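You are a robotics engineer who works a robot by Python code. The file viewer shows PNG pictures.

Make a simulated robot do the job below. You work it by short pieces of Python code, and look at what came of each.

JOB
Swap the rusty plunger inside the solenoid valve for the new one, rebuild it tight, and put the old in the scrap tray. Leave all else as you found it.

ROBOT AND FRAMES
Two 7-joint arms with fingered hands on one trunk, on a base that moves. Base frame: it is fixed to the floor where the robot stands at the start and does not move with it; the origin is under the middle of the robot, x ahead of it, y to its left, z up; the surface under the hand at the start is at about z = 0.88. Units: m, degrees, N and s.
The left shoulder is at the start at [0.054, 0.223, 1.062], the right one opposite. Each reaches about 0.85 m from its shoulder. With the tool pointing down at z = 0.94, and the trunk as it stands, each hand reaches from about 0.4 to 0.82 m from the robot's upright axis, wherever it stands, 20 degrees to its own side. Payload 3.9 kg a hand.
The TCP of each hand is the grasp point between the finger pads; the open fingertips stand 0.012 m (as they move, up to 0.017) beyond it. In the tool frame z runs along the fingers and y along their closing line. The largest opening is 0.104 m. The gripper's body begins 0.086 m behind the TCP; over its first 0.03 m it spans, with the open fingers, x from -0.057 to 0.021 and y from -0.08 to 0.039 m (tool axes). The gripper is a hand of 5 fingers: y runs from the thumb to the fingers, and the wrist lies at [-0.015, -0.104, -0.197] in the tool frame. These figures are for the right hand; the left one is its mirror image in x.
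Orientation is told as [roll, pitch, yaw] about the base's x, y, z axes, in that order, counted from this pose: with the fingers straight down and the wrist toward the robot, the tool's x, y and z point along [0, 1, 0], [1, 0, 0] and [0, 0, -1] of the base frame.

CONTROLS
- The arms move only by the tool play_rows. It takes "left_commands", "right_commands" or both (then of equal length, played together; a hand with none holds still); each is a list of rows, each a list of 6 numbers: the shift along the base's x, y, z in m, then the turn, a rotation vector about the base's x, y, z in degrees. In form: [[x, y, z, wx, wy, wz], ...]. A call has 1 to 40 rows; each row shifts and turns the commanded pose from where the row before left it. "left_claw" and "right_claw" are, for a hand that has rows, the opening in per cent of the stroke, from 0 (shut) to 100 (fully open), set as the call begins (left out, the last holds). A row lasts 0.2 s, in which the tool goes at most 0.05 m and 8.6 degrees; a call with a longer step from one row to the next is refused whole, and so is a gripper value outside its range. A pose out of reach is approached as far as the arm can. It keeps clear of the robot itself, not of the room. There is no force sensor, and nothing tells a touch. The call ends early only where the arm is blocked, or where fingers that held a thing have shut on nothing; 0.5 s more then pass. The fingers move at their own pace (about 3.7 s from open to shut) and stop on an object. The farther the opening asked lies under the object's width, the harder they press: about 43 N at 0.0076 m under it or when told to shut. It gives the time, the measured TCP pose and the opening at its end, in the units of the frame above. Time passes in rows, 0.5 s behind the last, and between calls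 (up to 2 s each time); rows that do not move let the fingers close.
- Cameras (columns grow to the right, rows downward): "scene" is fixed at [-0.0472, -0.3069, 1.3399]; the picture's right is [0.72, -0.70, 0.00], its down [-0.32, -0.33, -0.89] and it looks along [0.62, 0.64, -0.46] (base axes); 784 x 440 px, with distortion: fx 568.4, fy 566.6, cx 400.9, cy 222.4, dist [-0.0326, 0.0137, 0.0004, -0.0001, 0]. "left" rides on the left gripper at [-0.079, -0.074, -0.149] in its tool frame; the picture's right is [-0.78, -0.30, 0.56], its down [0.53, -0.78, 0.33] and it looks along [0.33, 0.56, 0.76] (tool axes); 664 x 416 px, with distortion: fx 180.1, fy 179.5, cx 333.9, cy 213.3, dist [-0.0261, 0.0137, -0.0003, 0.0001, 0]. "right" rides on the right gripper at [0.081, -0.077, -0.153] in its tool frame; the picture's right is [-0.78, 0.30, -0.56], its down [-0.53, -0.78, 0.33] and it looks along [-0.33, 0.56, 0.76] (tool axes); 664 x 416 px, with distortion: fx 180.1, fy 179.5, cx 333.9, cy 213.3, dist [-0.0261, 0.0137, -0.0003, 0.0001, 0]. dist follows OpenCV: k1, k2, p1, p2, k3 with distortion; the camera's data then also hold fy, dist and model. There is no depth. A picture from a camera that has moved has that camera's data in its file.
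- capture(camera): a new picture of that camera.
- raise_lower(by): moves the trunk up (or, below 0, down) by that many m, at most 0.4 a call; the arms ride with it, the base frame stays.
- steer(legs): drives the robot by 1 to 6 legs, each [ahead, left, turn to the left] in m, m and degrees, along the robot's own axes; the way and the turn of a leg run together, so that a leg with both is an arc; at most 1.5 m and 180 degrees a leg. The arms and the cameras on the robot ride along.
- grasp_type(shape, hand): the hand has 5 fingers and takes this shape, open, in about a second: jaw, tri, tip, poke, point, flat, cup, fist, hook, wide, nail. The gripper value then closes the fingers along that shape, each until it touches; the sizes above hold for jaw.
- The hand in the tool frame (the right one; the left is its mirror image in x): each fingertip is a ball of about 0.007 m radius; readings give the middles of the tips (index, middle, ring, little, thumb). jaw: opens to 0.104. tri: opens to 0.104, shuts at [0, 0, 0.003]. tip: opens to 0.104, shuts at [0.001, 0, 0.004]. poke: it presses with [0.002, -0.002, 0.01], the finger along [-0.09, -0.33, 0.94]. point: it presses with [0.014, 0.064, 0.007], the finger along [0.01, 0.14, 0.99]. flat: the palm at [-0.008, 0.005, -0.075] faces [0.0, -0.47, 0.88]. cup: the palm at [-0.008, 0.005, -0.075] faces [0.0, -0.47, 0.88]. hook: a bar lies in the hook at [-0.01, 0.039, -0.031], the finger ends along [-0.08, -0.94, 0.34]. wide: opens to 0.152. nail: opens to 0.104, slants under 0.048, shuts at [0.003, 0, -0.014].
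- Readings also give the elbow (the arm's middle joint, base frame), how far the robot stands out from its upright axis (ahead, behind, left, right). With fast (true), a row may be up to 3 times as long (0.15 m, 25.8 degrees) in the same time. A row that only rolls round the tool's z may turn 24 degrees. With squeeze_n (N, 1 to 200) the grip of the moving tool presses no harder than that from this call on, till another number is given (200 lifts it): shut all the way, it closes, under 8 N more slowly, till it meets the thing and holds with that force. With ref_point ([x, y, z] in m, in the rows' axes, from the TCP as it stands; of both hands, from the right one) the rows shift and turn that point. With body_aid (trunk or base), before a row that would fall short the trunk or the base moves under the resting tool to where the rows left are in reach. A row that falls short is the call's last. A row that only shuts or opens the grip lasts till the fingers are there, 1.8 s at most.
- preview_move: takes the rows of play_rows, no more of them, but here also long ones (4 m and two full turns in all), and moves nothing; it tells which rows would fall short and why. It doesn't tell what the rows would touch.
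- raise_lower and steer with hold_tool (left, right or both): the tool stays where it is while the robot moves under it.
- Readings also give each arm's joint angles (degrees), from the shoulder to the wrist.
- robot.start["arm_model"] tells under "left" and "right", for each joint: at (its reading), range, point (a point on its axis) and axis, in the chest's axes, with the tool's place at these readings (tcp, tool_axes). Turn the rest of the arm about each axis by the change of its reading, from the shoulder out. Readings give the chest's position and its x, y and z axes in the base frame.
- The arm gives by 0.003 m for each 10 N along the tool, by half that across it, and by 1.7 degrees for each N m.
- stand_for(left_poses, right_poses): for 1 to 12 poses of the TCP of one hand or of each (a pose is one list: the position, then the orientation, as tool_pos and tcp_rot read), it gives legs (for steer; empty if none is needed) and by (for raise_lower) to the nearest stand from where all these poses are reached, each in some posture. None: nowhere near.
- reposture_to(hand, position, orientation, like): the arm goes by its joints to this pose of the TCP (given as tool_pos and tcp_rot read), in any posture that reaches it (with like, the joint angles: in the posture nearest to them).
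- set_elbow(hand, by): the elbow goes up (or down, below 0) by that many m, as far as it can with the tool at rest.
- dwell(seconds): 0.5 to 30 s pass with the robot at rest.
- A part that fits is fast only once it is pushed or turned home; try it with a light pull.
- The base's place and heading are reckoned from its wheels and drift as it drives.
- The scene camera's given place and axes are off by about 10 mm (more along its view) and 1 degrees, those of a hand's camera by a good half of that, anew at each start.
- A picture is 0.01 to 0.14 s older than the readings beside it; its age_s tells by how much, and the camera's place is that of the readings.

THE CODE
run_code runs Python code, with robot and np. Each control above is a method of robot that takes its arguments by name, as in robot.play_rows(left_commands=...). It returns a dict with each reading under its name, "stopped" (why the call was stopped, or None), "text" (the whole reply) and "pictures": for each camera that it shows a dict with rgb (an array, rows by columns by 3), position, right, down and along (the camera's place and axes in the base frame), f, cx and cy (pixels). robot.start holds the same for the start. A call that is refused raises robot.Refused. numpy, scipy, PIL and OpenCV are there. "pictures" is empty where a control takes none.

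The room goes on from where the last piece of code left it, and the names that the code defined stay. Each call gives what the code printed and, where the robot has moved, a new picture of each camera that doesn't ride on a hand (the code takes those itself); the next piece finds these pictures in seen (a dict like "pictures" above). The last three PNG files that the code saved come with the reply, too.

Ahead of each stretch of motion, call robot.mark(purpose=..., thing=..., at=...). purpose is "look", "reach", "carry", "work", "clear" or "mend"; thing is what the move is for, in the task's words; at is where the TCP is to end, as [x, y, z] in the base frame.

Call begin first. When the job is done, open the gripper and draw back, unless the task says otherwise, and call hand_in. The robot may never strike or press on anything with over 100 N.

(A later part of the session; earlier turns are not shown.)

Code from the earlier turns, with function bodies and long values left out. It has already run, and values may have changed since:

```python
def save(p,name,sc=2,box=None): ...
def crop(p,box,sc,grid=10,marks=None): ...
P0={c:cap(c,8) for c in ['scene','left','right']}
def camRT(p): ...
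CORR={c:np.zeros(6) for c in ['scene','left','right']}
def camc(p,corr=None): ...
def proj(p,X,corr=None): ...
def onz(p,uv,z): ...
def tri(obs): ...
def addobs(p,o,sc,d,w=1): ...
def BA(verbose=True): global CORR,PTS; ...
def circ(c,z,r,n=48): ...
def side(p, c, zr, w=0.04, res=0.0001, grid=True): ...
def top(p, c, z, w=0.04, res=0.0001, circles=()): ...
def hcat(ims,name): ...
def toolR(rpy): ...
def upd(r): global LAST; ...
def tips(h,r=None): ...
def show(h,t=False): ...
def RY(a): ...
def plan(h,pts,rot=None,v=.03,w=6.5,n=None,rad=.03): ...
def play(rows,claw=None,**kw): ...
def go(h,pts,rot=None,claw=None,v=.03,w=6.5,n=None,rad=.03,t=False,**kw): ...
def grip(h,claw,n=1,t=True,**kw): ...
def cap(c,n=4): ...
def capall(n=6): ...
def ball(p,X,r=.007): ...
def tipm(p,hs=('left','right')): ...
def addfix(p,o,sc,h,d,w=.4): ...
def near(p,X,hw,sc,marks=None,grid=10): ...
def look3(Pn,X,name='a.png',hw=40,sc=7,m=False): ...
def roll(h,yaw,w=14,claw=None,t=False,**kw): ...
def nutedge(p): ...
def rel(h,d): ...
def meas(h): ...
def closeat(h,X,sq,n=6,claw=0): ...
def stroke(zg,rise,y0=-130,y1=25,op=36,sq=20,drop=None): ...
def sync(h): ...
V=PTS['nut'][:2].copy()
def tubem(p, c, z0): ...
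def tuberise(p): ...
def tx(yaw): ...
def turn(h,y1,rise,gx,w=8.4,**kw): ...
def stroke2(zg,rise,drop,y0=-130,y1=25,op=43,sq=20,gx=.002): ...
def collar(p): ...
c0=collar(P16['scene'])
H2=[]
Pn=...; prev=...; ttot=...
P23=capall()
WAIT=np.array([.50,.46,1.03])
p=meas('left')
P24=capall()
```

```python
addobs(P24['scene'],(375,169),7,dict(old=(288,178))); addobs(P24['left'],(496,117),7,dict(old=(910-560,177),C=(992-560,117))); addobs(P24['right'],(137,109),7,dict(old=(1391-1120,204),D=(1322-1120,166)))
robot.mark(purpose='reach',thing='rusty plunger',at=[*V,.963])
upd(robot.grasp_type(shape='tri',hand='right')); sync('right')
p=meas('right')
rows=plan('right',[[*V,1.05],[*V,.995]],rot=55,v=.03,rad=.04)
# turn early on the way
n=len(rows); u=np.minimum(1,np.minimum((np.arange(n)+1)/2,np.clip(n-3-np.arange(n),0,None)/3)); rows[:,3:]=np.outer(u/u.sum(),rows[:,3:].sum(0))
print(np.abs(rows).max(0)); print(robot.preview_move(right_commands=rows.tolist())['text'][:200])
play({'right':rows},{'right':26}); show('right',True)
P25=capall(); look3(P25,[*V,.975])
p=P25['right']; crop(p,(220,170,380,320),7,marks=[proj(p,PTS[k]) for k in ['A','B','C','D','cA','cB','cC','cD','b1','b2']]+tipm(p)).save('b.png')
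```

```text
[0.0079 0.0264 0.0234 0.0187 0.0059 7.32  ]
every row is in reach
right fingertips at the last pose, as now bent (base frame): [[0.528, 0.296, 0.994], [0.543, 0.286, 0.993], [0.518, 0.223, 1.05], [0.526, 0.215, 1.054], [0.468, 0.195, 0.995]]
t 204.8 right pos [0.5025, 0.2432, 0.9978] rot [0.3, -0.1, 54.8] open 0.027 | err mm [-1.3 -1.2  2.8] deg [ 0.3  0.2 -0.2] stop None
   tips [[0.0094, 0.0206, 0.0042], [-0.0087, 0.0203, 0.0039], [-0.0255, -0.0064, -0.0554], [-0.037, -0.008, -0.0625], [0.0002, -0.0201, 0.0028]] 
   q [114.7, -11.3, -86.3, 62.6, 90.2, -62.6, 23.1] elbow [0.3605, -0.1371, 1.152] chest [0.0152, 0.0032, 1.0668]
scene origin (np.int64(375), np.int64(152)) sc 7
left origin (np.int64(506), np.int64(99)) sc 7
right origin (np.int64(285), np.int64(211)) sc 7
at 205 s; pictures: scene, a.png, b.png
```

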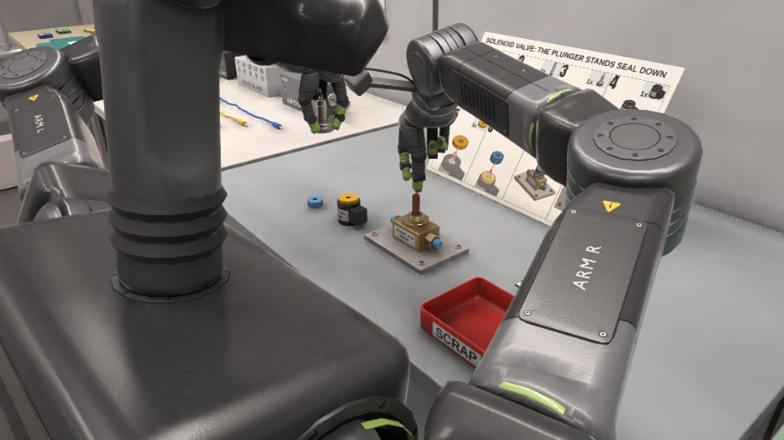

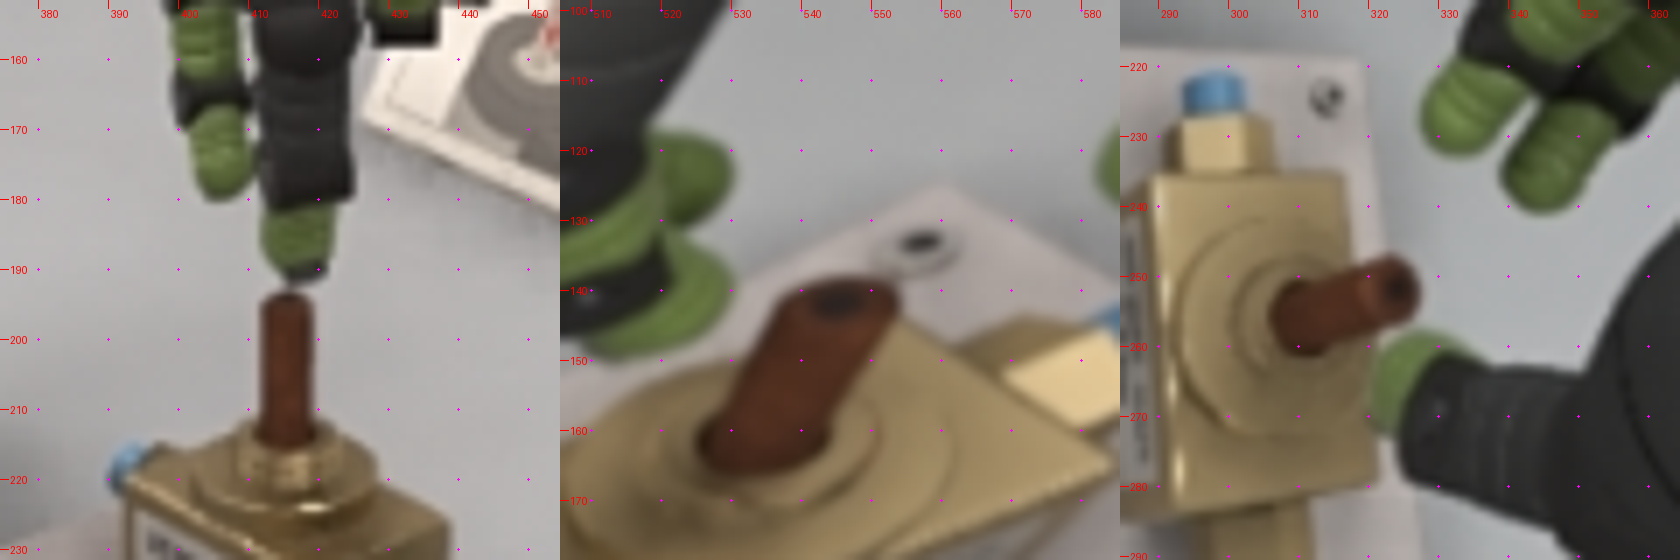

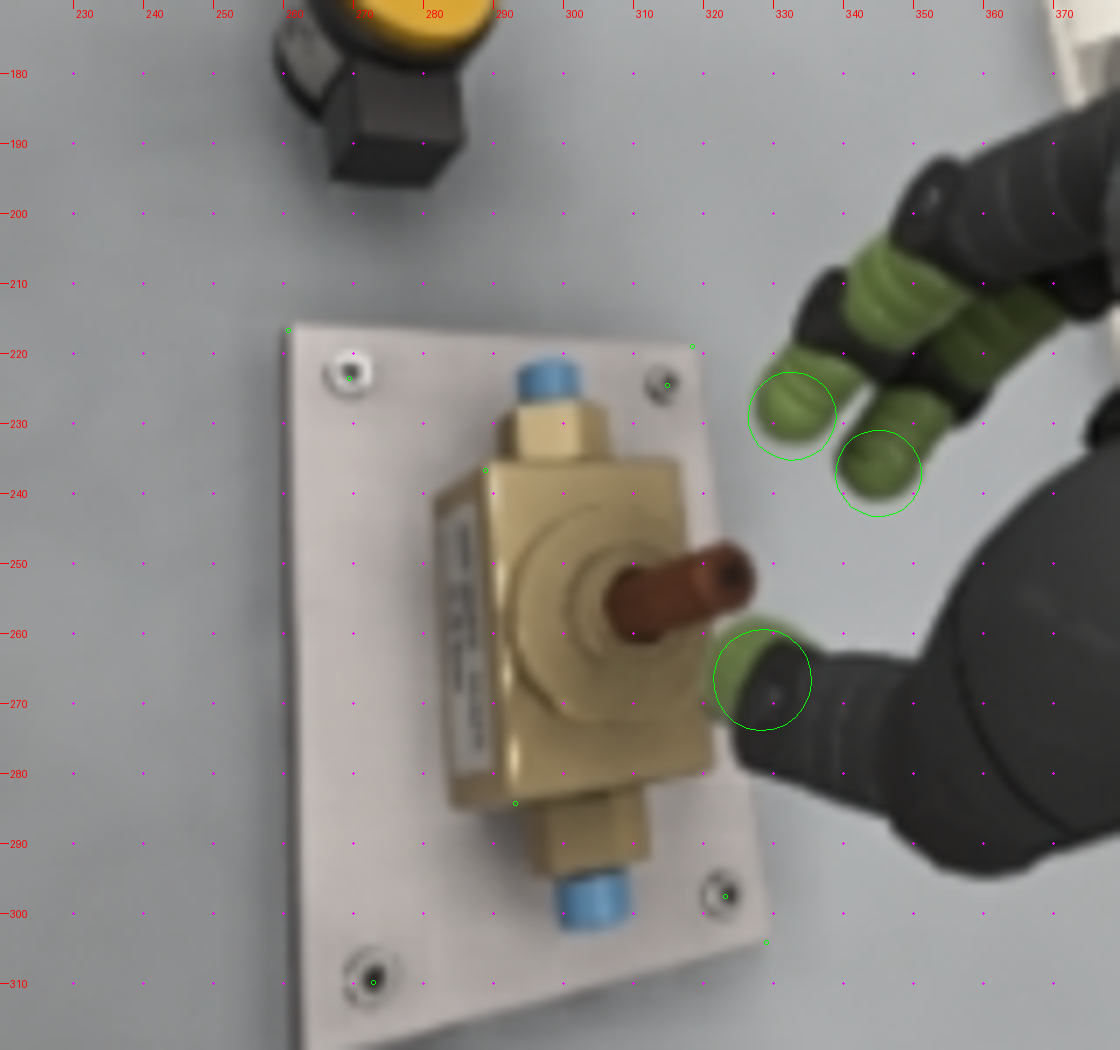

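```python
addobs(P25['right'],(220,170),7,dict(A=(351,372),B=(375,977),C=(728,893),D=(666,383),cA=(291,322),cC=(770,940),cD=(699,345),old=(732,576)))
BA(False); V=(PTS['nut'][:2]+PTS['old'][:2])/2; print(PTS['nut'],PTS['old'],PTS['pl'],CORR)
sync('right')
go('right',[[*V,.98],[*V,.963]],v=.012)
grip('right',0,n=6,squeeze_n=7)
P26=capall(); look3(P26,[*V,.955])
```

```text
[0.5036 0.2443 1.0071] [0.5034 0.2435 0.9716] [0.5465 0.0398 0.9325] {'scene': array([-0.0027,  0.0091, -0.0012, -0.0043, -0.0078, -0.0001]), 'left': array([ 0.0026,  0.0054, -0.0193, -0.0028, -0.0101,  0.0059]), 'right': array([ 0.0002,  0.0015, -0.0032,  0.0066,  0.0045,  0.0005])}
t 205.9 right pos [0.5024, 0.2442, 0.9626] rot [0.2, -0.1, 54.8] open 0.027 | err mm [-1.1  0.3 -0.4] deg [ 0.2  0.1 -0.2] stop None
t 208.3 right pos [0.502, 0.2428, 0.9626] rot [0.2, -0.1, 54.9] open 0.0045 | err mm [-1.5 -1.1 -0.4] deg [ 0.2  0.1 -0.1] stop None
   tips [[0.0093, 0.0061, 0.0027], [-0.0087, 0.0091, 0.0038], [-0.0252, -0.0053, -0.0629], [-0.0367, -0.0069, -0.0693], [0.0002, -0.0114, 0.002]] 
   q [112.5, -10.6, -89.6, 65.3, 88.3, -59.1, 25.4] elbow [0.3641, -0.144, 1.1356] chest [0.0166, 0.0031, 1.069]
scene origin (np.int64(375), np.int64(164)) sc 7
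left origin (np.int64(499), np.int64(111)) sc 7
right origin (np.int64(292), np.int64(207)) sc 7
at 208 s; pictures: scene, a.png
```

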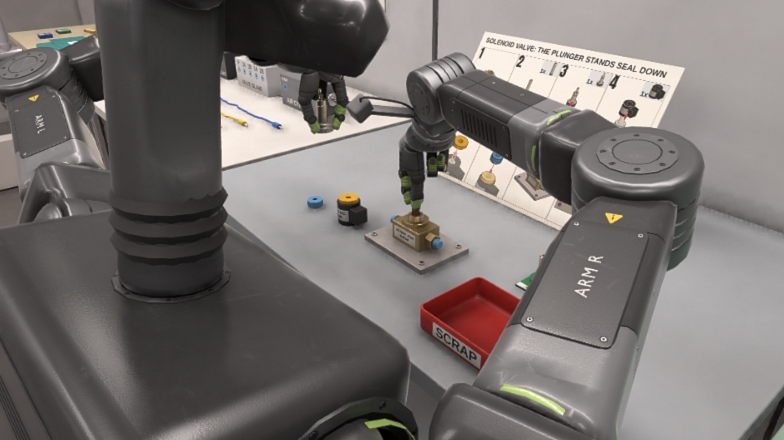

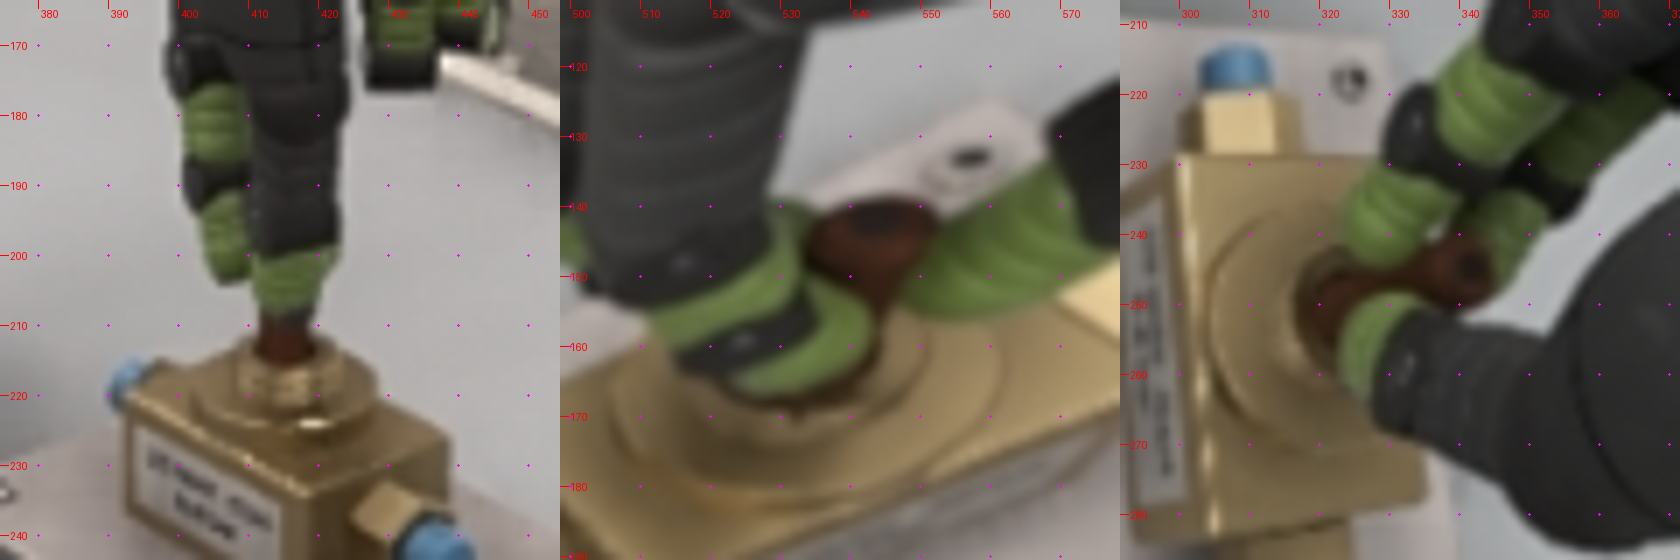

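```python
TR=np.array([tri([(P0['scene'],a),(P0['right'],b)]) for a,b in [((478,277),(259,235)),((420.5,306),(215,291)),((501,362),(291,331)),((560,323),(318.5,274))]])
print(TR,TR.mean(0)); TRAY=TR.mean(0)[:2]
robot.mark(purpose='carry',thing='rusty plunger to the scrap tray',at=[*TRAY,.925])
sync('right')
go('right',[rel('right',[0,0,.035])],v=.012,t=True)
P27=capall(); look3(P27,[*V,.965])
hcat([side(P27[c],V,(.92,1.02),.03) for c in P27],'c.png')
save(P27['scene'],'b.png',6,(470,25,690,135))
```

```text
[[ 0.4613  0.0827  0.9161]
 [ 0.362   0.0928  0.9134]
 [ 0.35   -0.0396  0.9138]
 [ 0.4502 -0.0493  0.918 ]] [0.4059 0.0217 0.9153]
t 209.5 right pos [0.5015, 0.2439, 0.997] rot [0.3, -0.1, 54.9] open 0.004 | err mm [-0.5  1.1 -0.6] deg [ 0.3  0.2 -0.1] stop None
   tips [[0.0097, 0.006, 0.0044], [-0.0087, 0.008, 0.0047], [-0.0246, -0.0049, -0.0645], [-0.0367, -0.0069, -0.0693], [0.0002, -0.0114, 0.002]] 
   q [115.0, -11.3, -86.5, 62.7, 90.4, -62.6, 23.2] elbow [0.3593, -0.137, 1.1522] chest [0.0165, 0.0031, 1.069]
scene origin (np.int64(376), np.int64(158)) sc 7
left origin (np.int64(502), np.int64(105)) sc 7
right origin (np.int64(280), np.int64(211)) sc 7
at 210 s; pictures: scene, a.png, c.png, b.png
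```

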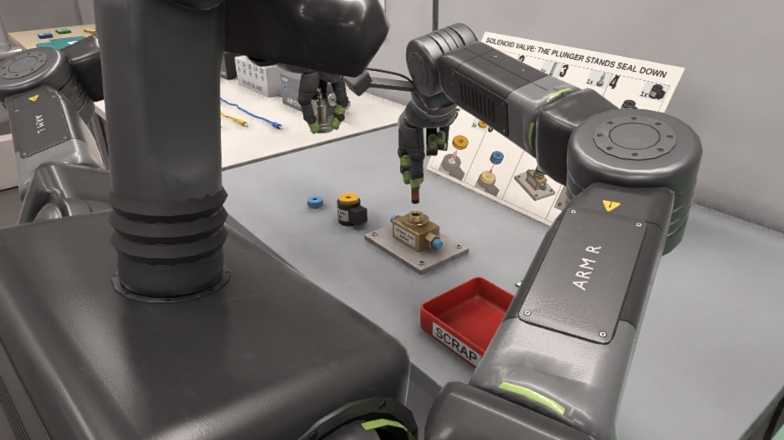

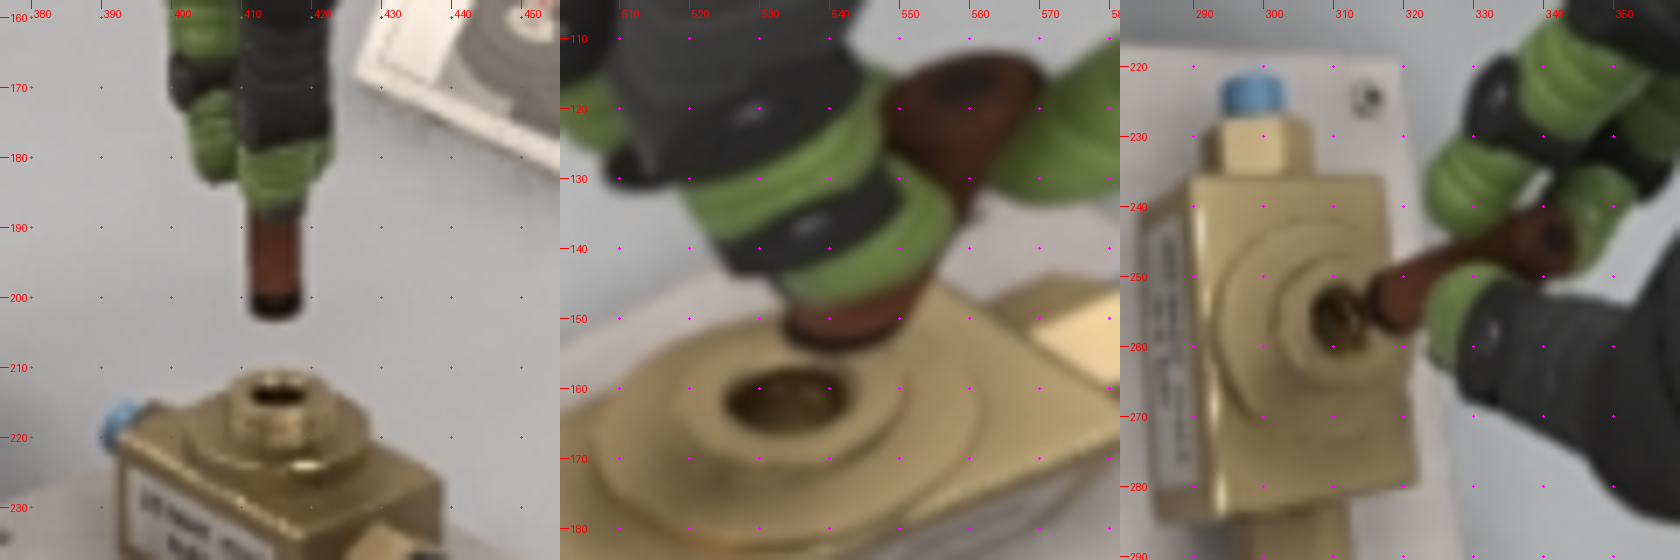

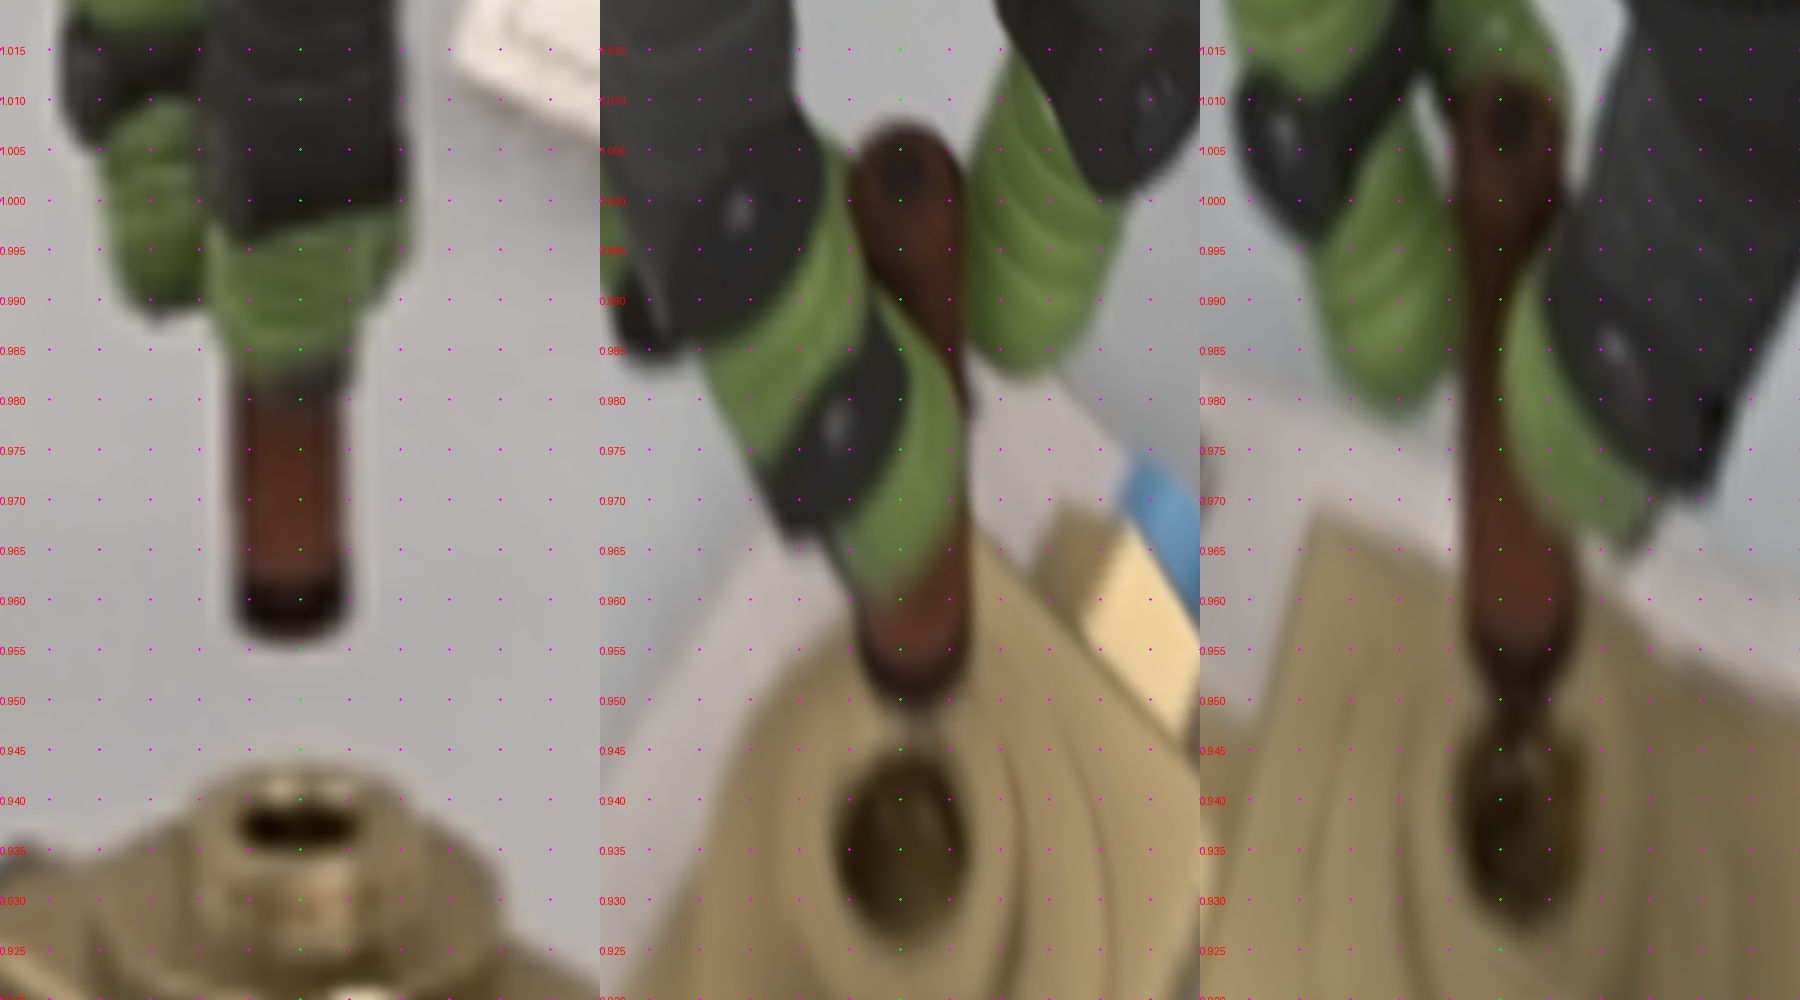

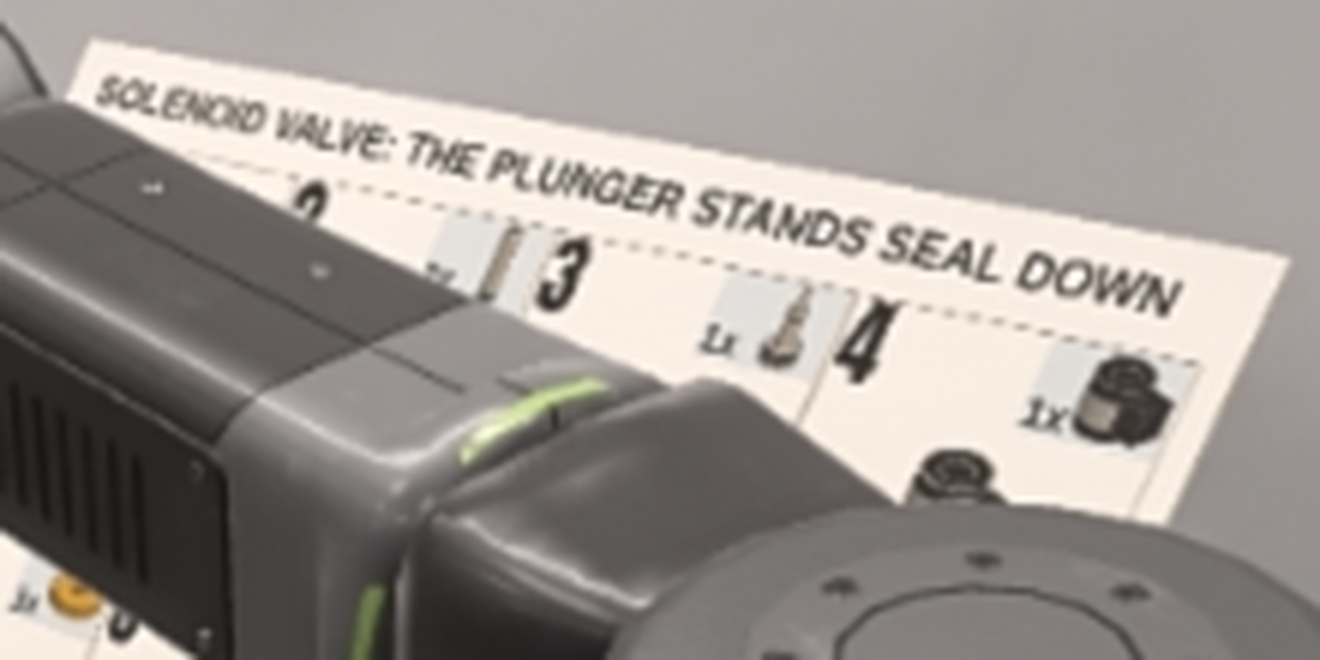

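```python
sync('right'); p=meas('right'); T=np.array([.412,.022])
rows=plan('right',[[*T,1.0],[*T,.9235]],rot=50,v=.03,rad=.04)
t=robot.preview_move(right_commands=rows.tolist())['text']; print(t[:300])
if t.startswith('every row'):
    robot.mark(purpose='carry',thing='rusty plunger to the scrap tray',at=[*T,.9235])
    play({'right':rows}); show('right',True)
    P28=capall(); hcat([near(P28[c],[*T,.905],60,5) for c in ('scene','right')],'a.png')
```

```text
every row is in reach
right fingertips at the last pose, as now bent (base frame): [[0.41, 0.032, 0.919], [0.425, 0.022, 0.919], [0.429, 0.002, 0.987], [0.438, -0.007, 0.992], [0.406, 0.013, 0.92]]
t 212.6 right pos [0.4127, 0.0206, 0.9246] rot [0.1, -0.1, 49.9] open 0.0038 | err mm [ 0.7 -1.4  1.1] deg [ 0.1  0.  -0.1] stop None
   tips [[0.0097, 0.006, 0.0044], [-0.0087, 0.008, 0.0047], [-0.0258, -0.004, -0.0651], [-0.0368, -0.0056, -0.0701], [0.0002, -0.0114, 0.002]] 
   q [112.9, 30.7, -93.3, 121.5, 75.7, -59.8, 48.2] elbow [0.3387, -0.3734, 1.1302] chest [0.0163, 0.0016, 1.0676]
scene origin (np.int64(430), np.int64(259)) sc 5
right origin (np.int64(263), np.int64(189)) sc 5
at 213 s; pictures: scene, a.png
```

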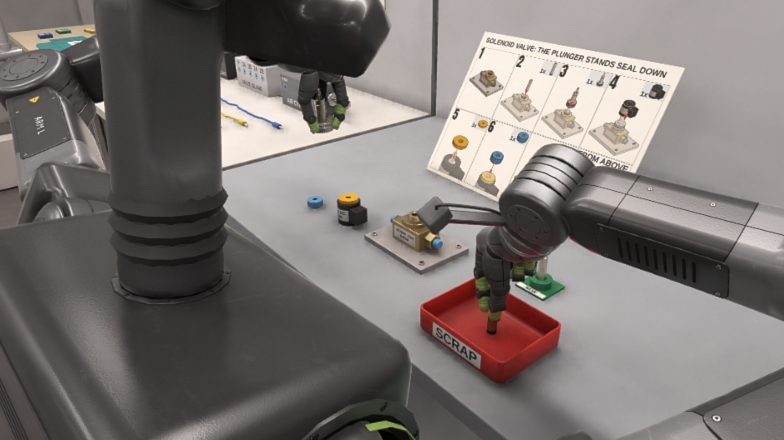

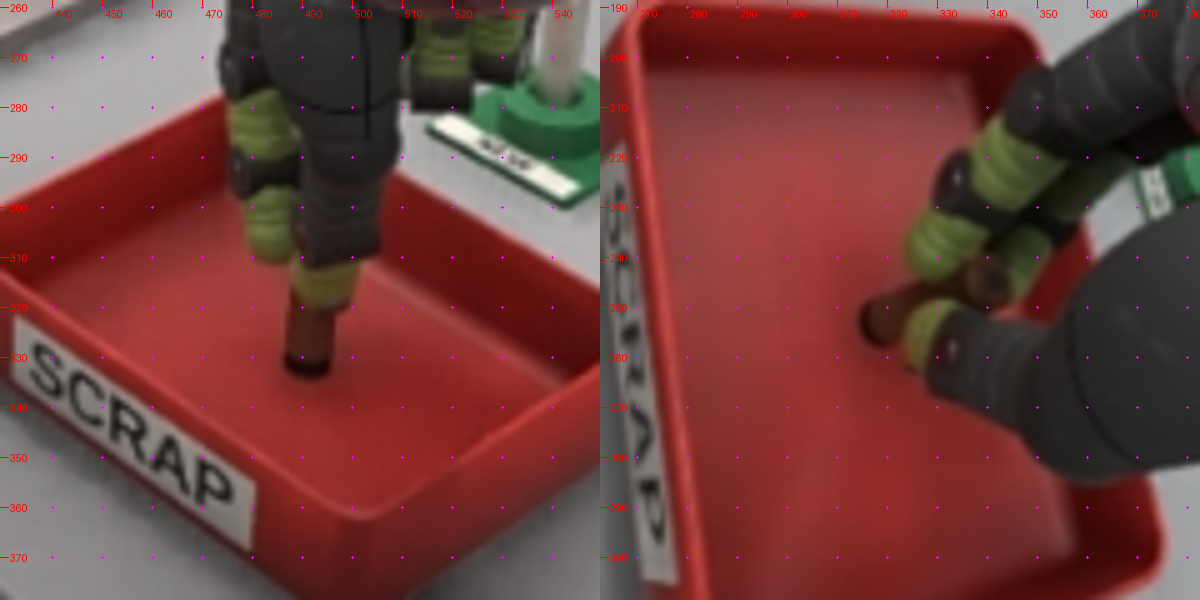

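```python
sync('right')
play({'right':[[0,0,-.0022,0,0,0]]}); show('right')
NP=PTS['pl'][:2].copy()
robot.mark(purpose='clear',thing='rusty plunger',at=[*T,.97])
grip('right',26)
robot.mark(purpose='reach',thing='new plunger',at=[*NP,.924])
sync('right'); p=meas('right')
go('right',[[p[0],p[1],.985],[*NP,.985],[*NP,.955]],rot=55,v=.025,rad=.025)
P29=capall(); hcat([near(P29[c],[*NP,.93],50,7) for c in ('scene','right')],'a.png')
hcat([side(P29[c],NP,(.88,.97),.03) for c in ('scene','right')],'c.png')
save(P28['scene'],'b.png',6,(425,25,690,210))
```

```text
t 213.2 right pos [0.4128, 0.0193, 0.9231] rot [0.1, -0.2, 49.9] open 0.0038 | err mm [ 0.1 -1.3  0.7] deg [ 0.2 -0.1 -0.1] stop None
t 214.9 right pos [0.4135, 0.0197, 0.9206] rot [0.1, -0.1, 49.9] open 0.0271 | err mm [ 0.8 -0.9 -1.8] deg [ 0.1  0.  -0.1] stop None
   tips [[0.0088, 0.0199, 0.0042], [-0.0095, 0.0206, 0.0043], [-0.025, -0.0058, -0.0562], [-0.0364, -0.009, -0.062], [-0.0001, -0.0226, 0.0024]] 
   q [112.6, 30.8, -93.4, 121.6, 75.4, -59.8, 48.3] elbow [0.3395, -0.3761, 1.1334] chest [0.0164, 0.0017, 1.0676]
t 217.6 right pos [0.5461, 0.0401, 0.9567] rot [0.0, 0.1, 54.8] open 0.0271 | err mm [-0.4  0.3  1.7] deg [-0.1  0.1 -0.2] stop None
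scene origin (np.int64(493), np.int64(207)) sc 7
right origin (np.int64(273), np.int64(202)) sc 7
at 218 s; pictures: scene, a.png, c.png, b.png
```

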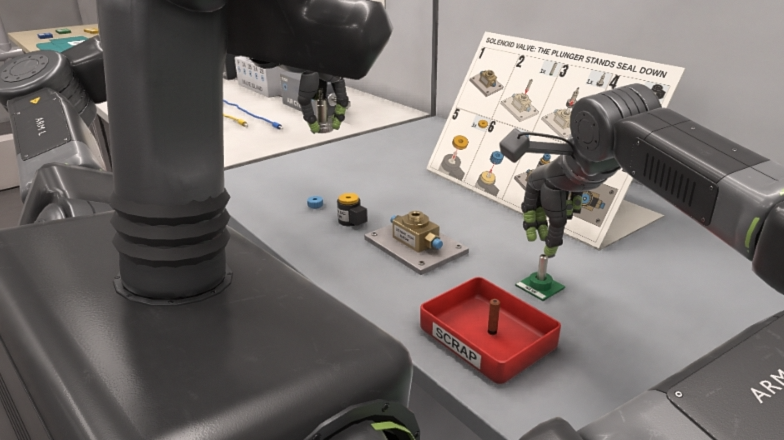

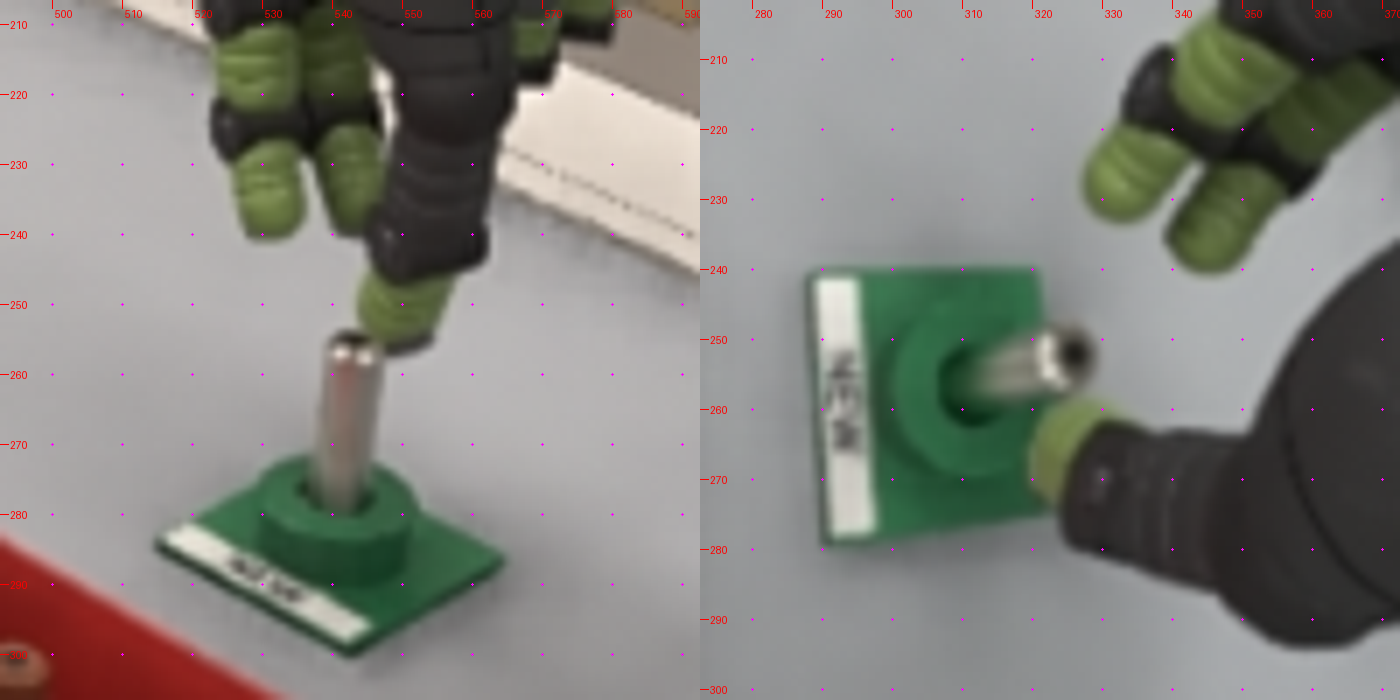

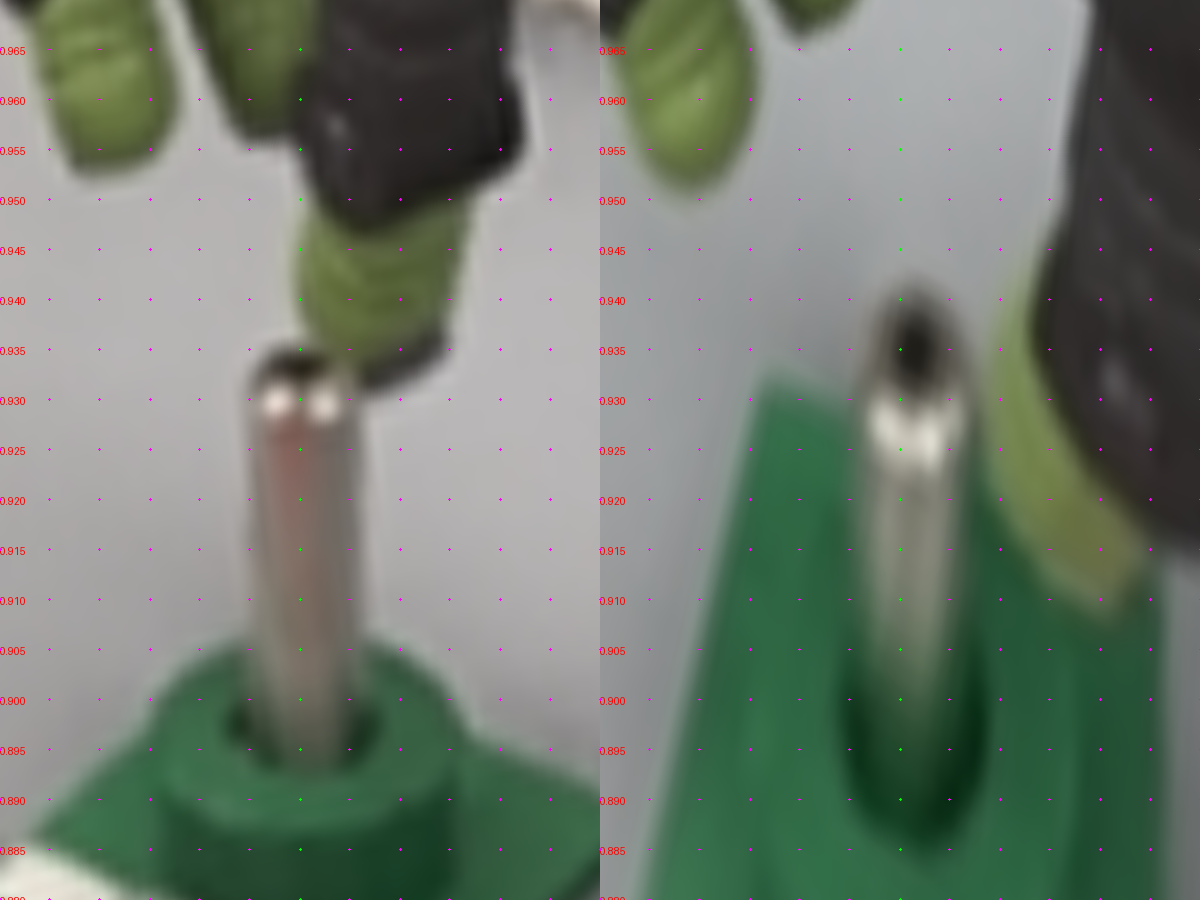

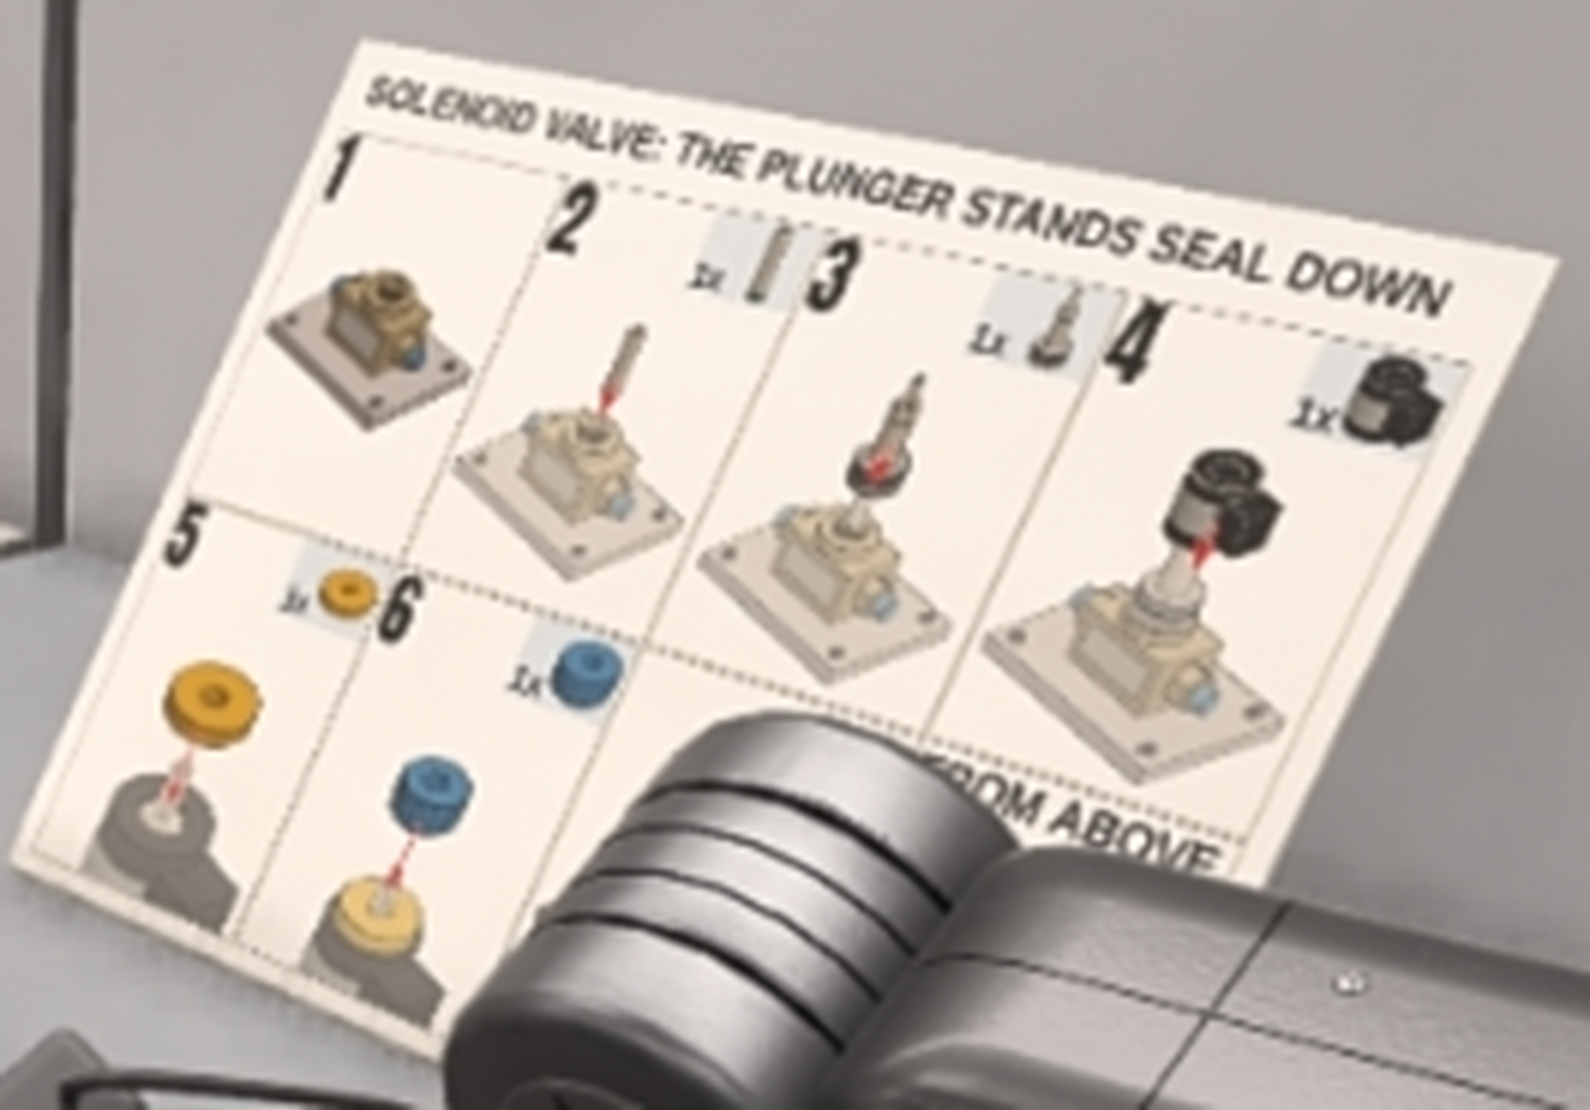

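```python
X=onz(P29['right'],(273+(1074-700)/7-.5,202+354/7-.5),.933); print(X,NP)
NP2=(X[:2]+NP)/2
sync('right')
go('right',[[*NP2,.94],[*NP2,.9245]],v=.012)
Pa=capall(3)
grip('right',0,n=6,squeeze_n=7)
P30=capall()
robot.mark(purpose='carry',thing='new plunger into the valve body',at=[*V,.963])
sync('right')
go('right',[rel('right',[0,0,.03])],v=.012,t=True)
P31=capall()
hcat([near(Pn[c],[*NP,.925],40,5) for Pn in (P30,P31) for c in ('scene','right')],'a.png')
hcat([side(P31[c],NP,(.88,.98),.03) for c in ('scene','right')],'c.png')
```

```text
[0.5478 0.0385 0.933 ] [0.5465 0.0398]
t 218.8 right pos [0.5473, 0.0406, 0.9238] rot [-0.1, 0.1, 54.8] open 0.0271 | err mm [ 0.2  1.5 -0.7] deg [-0.1 -0.  -0.2] stop None
t 222.2 right pos [0.5476, 0.0408, 0.9238] rot [-0.1, 0.1, 54.8] open 0.0011 | err mm [ 0.5  1.7 -0.7] deg [-0.1 -0.  -0.2] stop None
   tips [[0.0083, 0.0082, 0.0041], [-0.0087, 0.0111, 0.0046], [-0.0252, -0.006, -0.0645], [-0.0372, -0.006, -0.0692], [0.0005, -0.0086, 0.0033]] 
   q [106.9, 21.8, -90.5, 88.9, 88.5, -56.6, 15.0] elbow [0.3613, -0.3232, 1.1094] chest [0.0156, 0.0017, 1.0669]
t 223.6 right pos [0.5465, 0.0413, 0.9534] rot [-0.1, 0.1, 54.8] open 0.0012 | err mm [-1.1  0.5 -0.4] deg [-0.1 -0.  -0.2] stop None
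   tips [[0.0095, 0.0069, 0.0041], [-0.008, 0.0112, 0.0039], [-0.0252, -0.0046, -0.0653], [-0.037, -0.0045, -0.0709], [0.0004, -0.0086, 0.0033]] 
   q [109.6, 21.4, -89.3, 87.7, 91.5, -58.9, 14.0] elbow [0.3579, -0.3269, 1.1194] chest [0.0158, 0.0026, 1.0672]
scene origin (np.int64(503), np.int64(220)) sc 5
right origin (np.int64(296), np.int64(206)) sc 5
scene origin (np.int64(503), np.int64(220)) sc 5
right origin (np.int64(281), np.int64(212)) sc 5
at 224 s; pictures: scene, a.png, c.png
```

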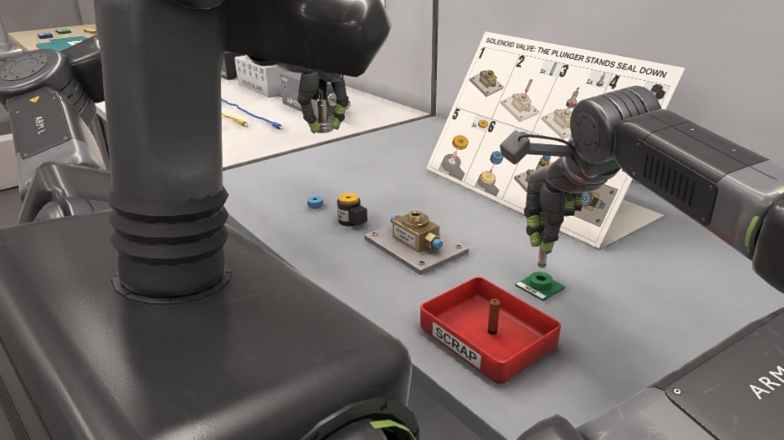

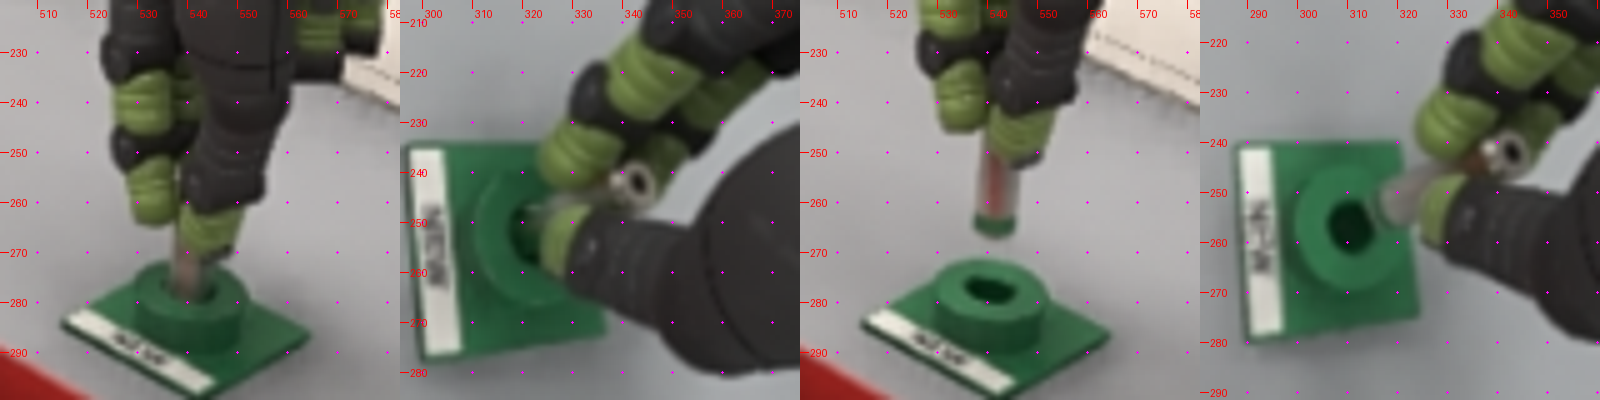

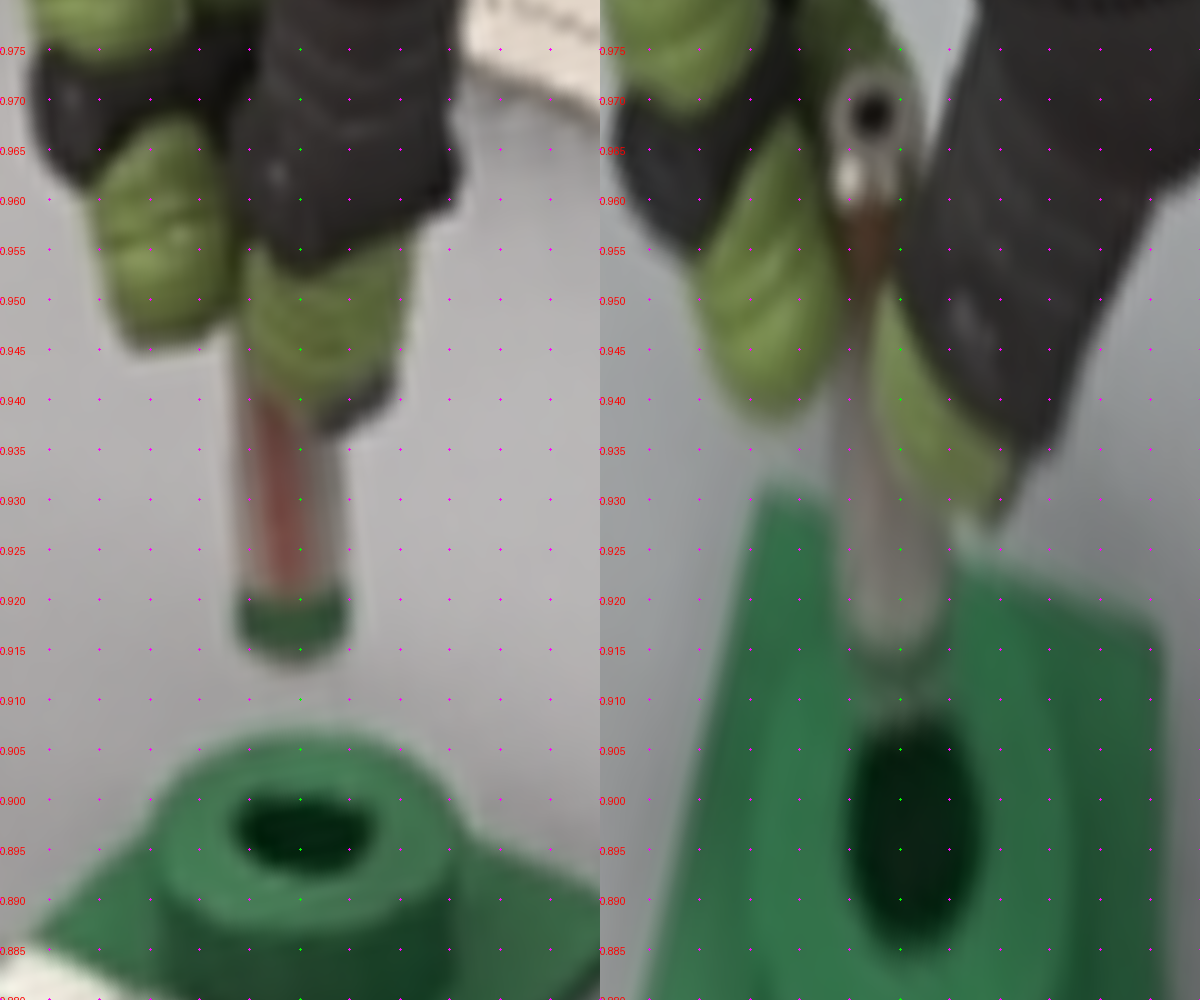

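```python
sync('right'); p=meas('right')
go('right',[[p[0],p[1],.995],[V[0]-.001,V[1],1.005],[V[0]-.001,V[1],.9805]],v=.025,rad=.025,t=True)
P32=capall(); look3(P32,[*V,.955])
hcat([side(P32[c],V,(.92,1.0),.025) for c in P32],'c.png')
```

```text
t 226.5 right pos [0.5028, 0.2446, 0.9791] rot [-0.1, -0.1, 55.0] open 0.0017 | err mm [ 0.3  0.7 -1.4] deg [ 0.  -0.1 -0. ] stop None
   tips [[0.0095, 0.0069, 0.0041], [-0.0092, 0.0109, 0.0032], [-0.0252, -0.0046, -0.0653], [-0.037, -0.0045, -0.0709], [-0.0011, -0.0078, 0.0028]] 
   q [113.8, -11.0, -88.5, 64.0, 89.5, -60.5, 24.2] elbow [0.3595, -0.1396, 1.146] chest [0.015, 0.0034, 1.0691]
scene origin (np.int64(375), np.int64(164)) sc 7
left origin (np.int64(499), np.int64(112)) sc 7
right origin (np.int64(284), np.int64(211)) sc 7
at 227 s; pictures: scene, a.png, c.png
```

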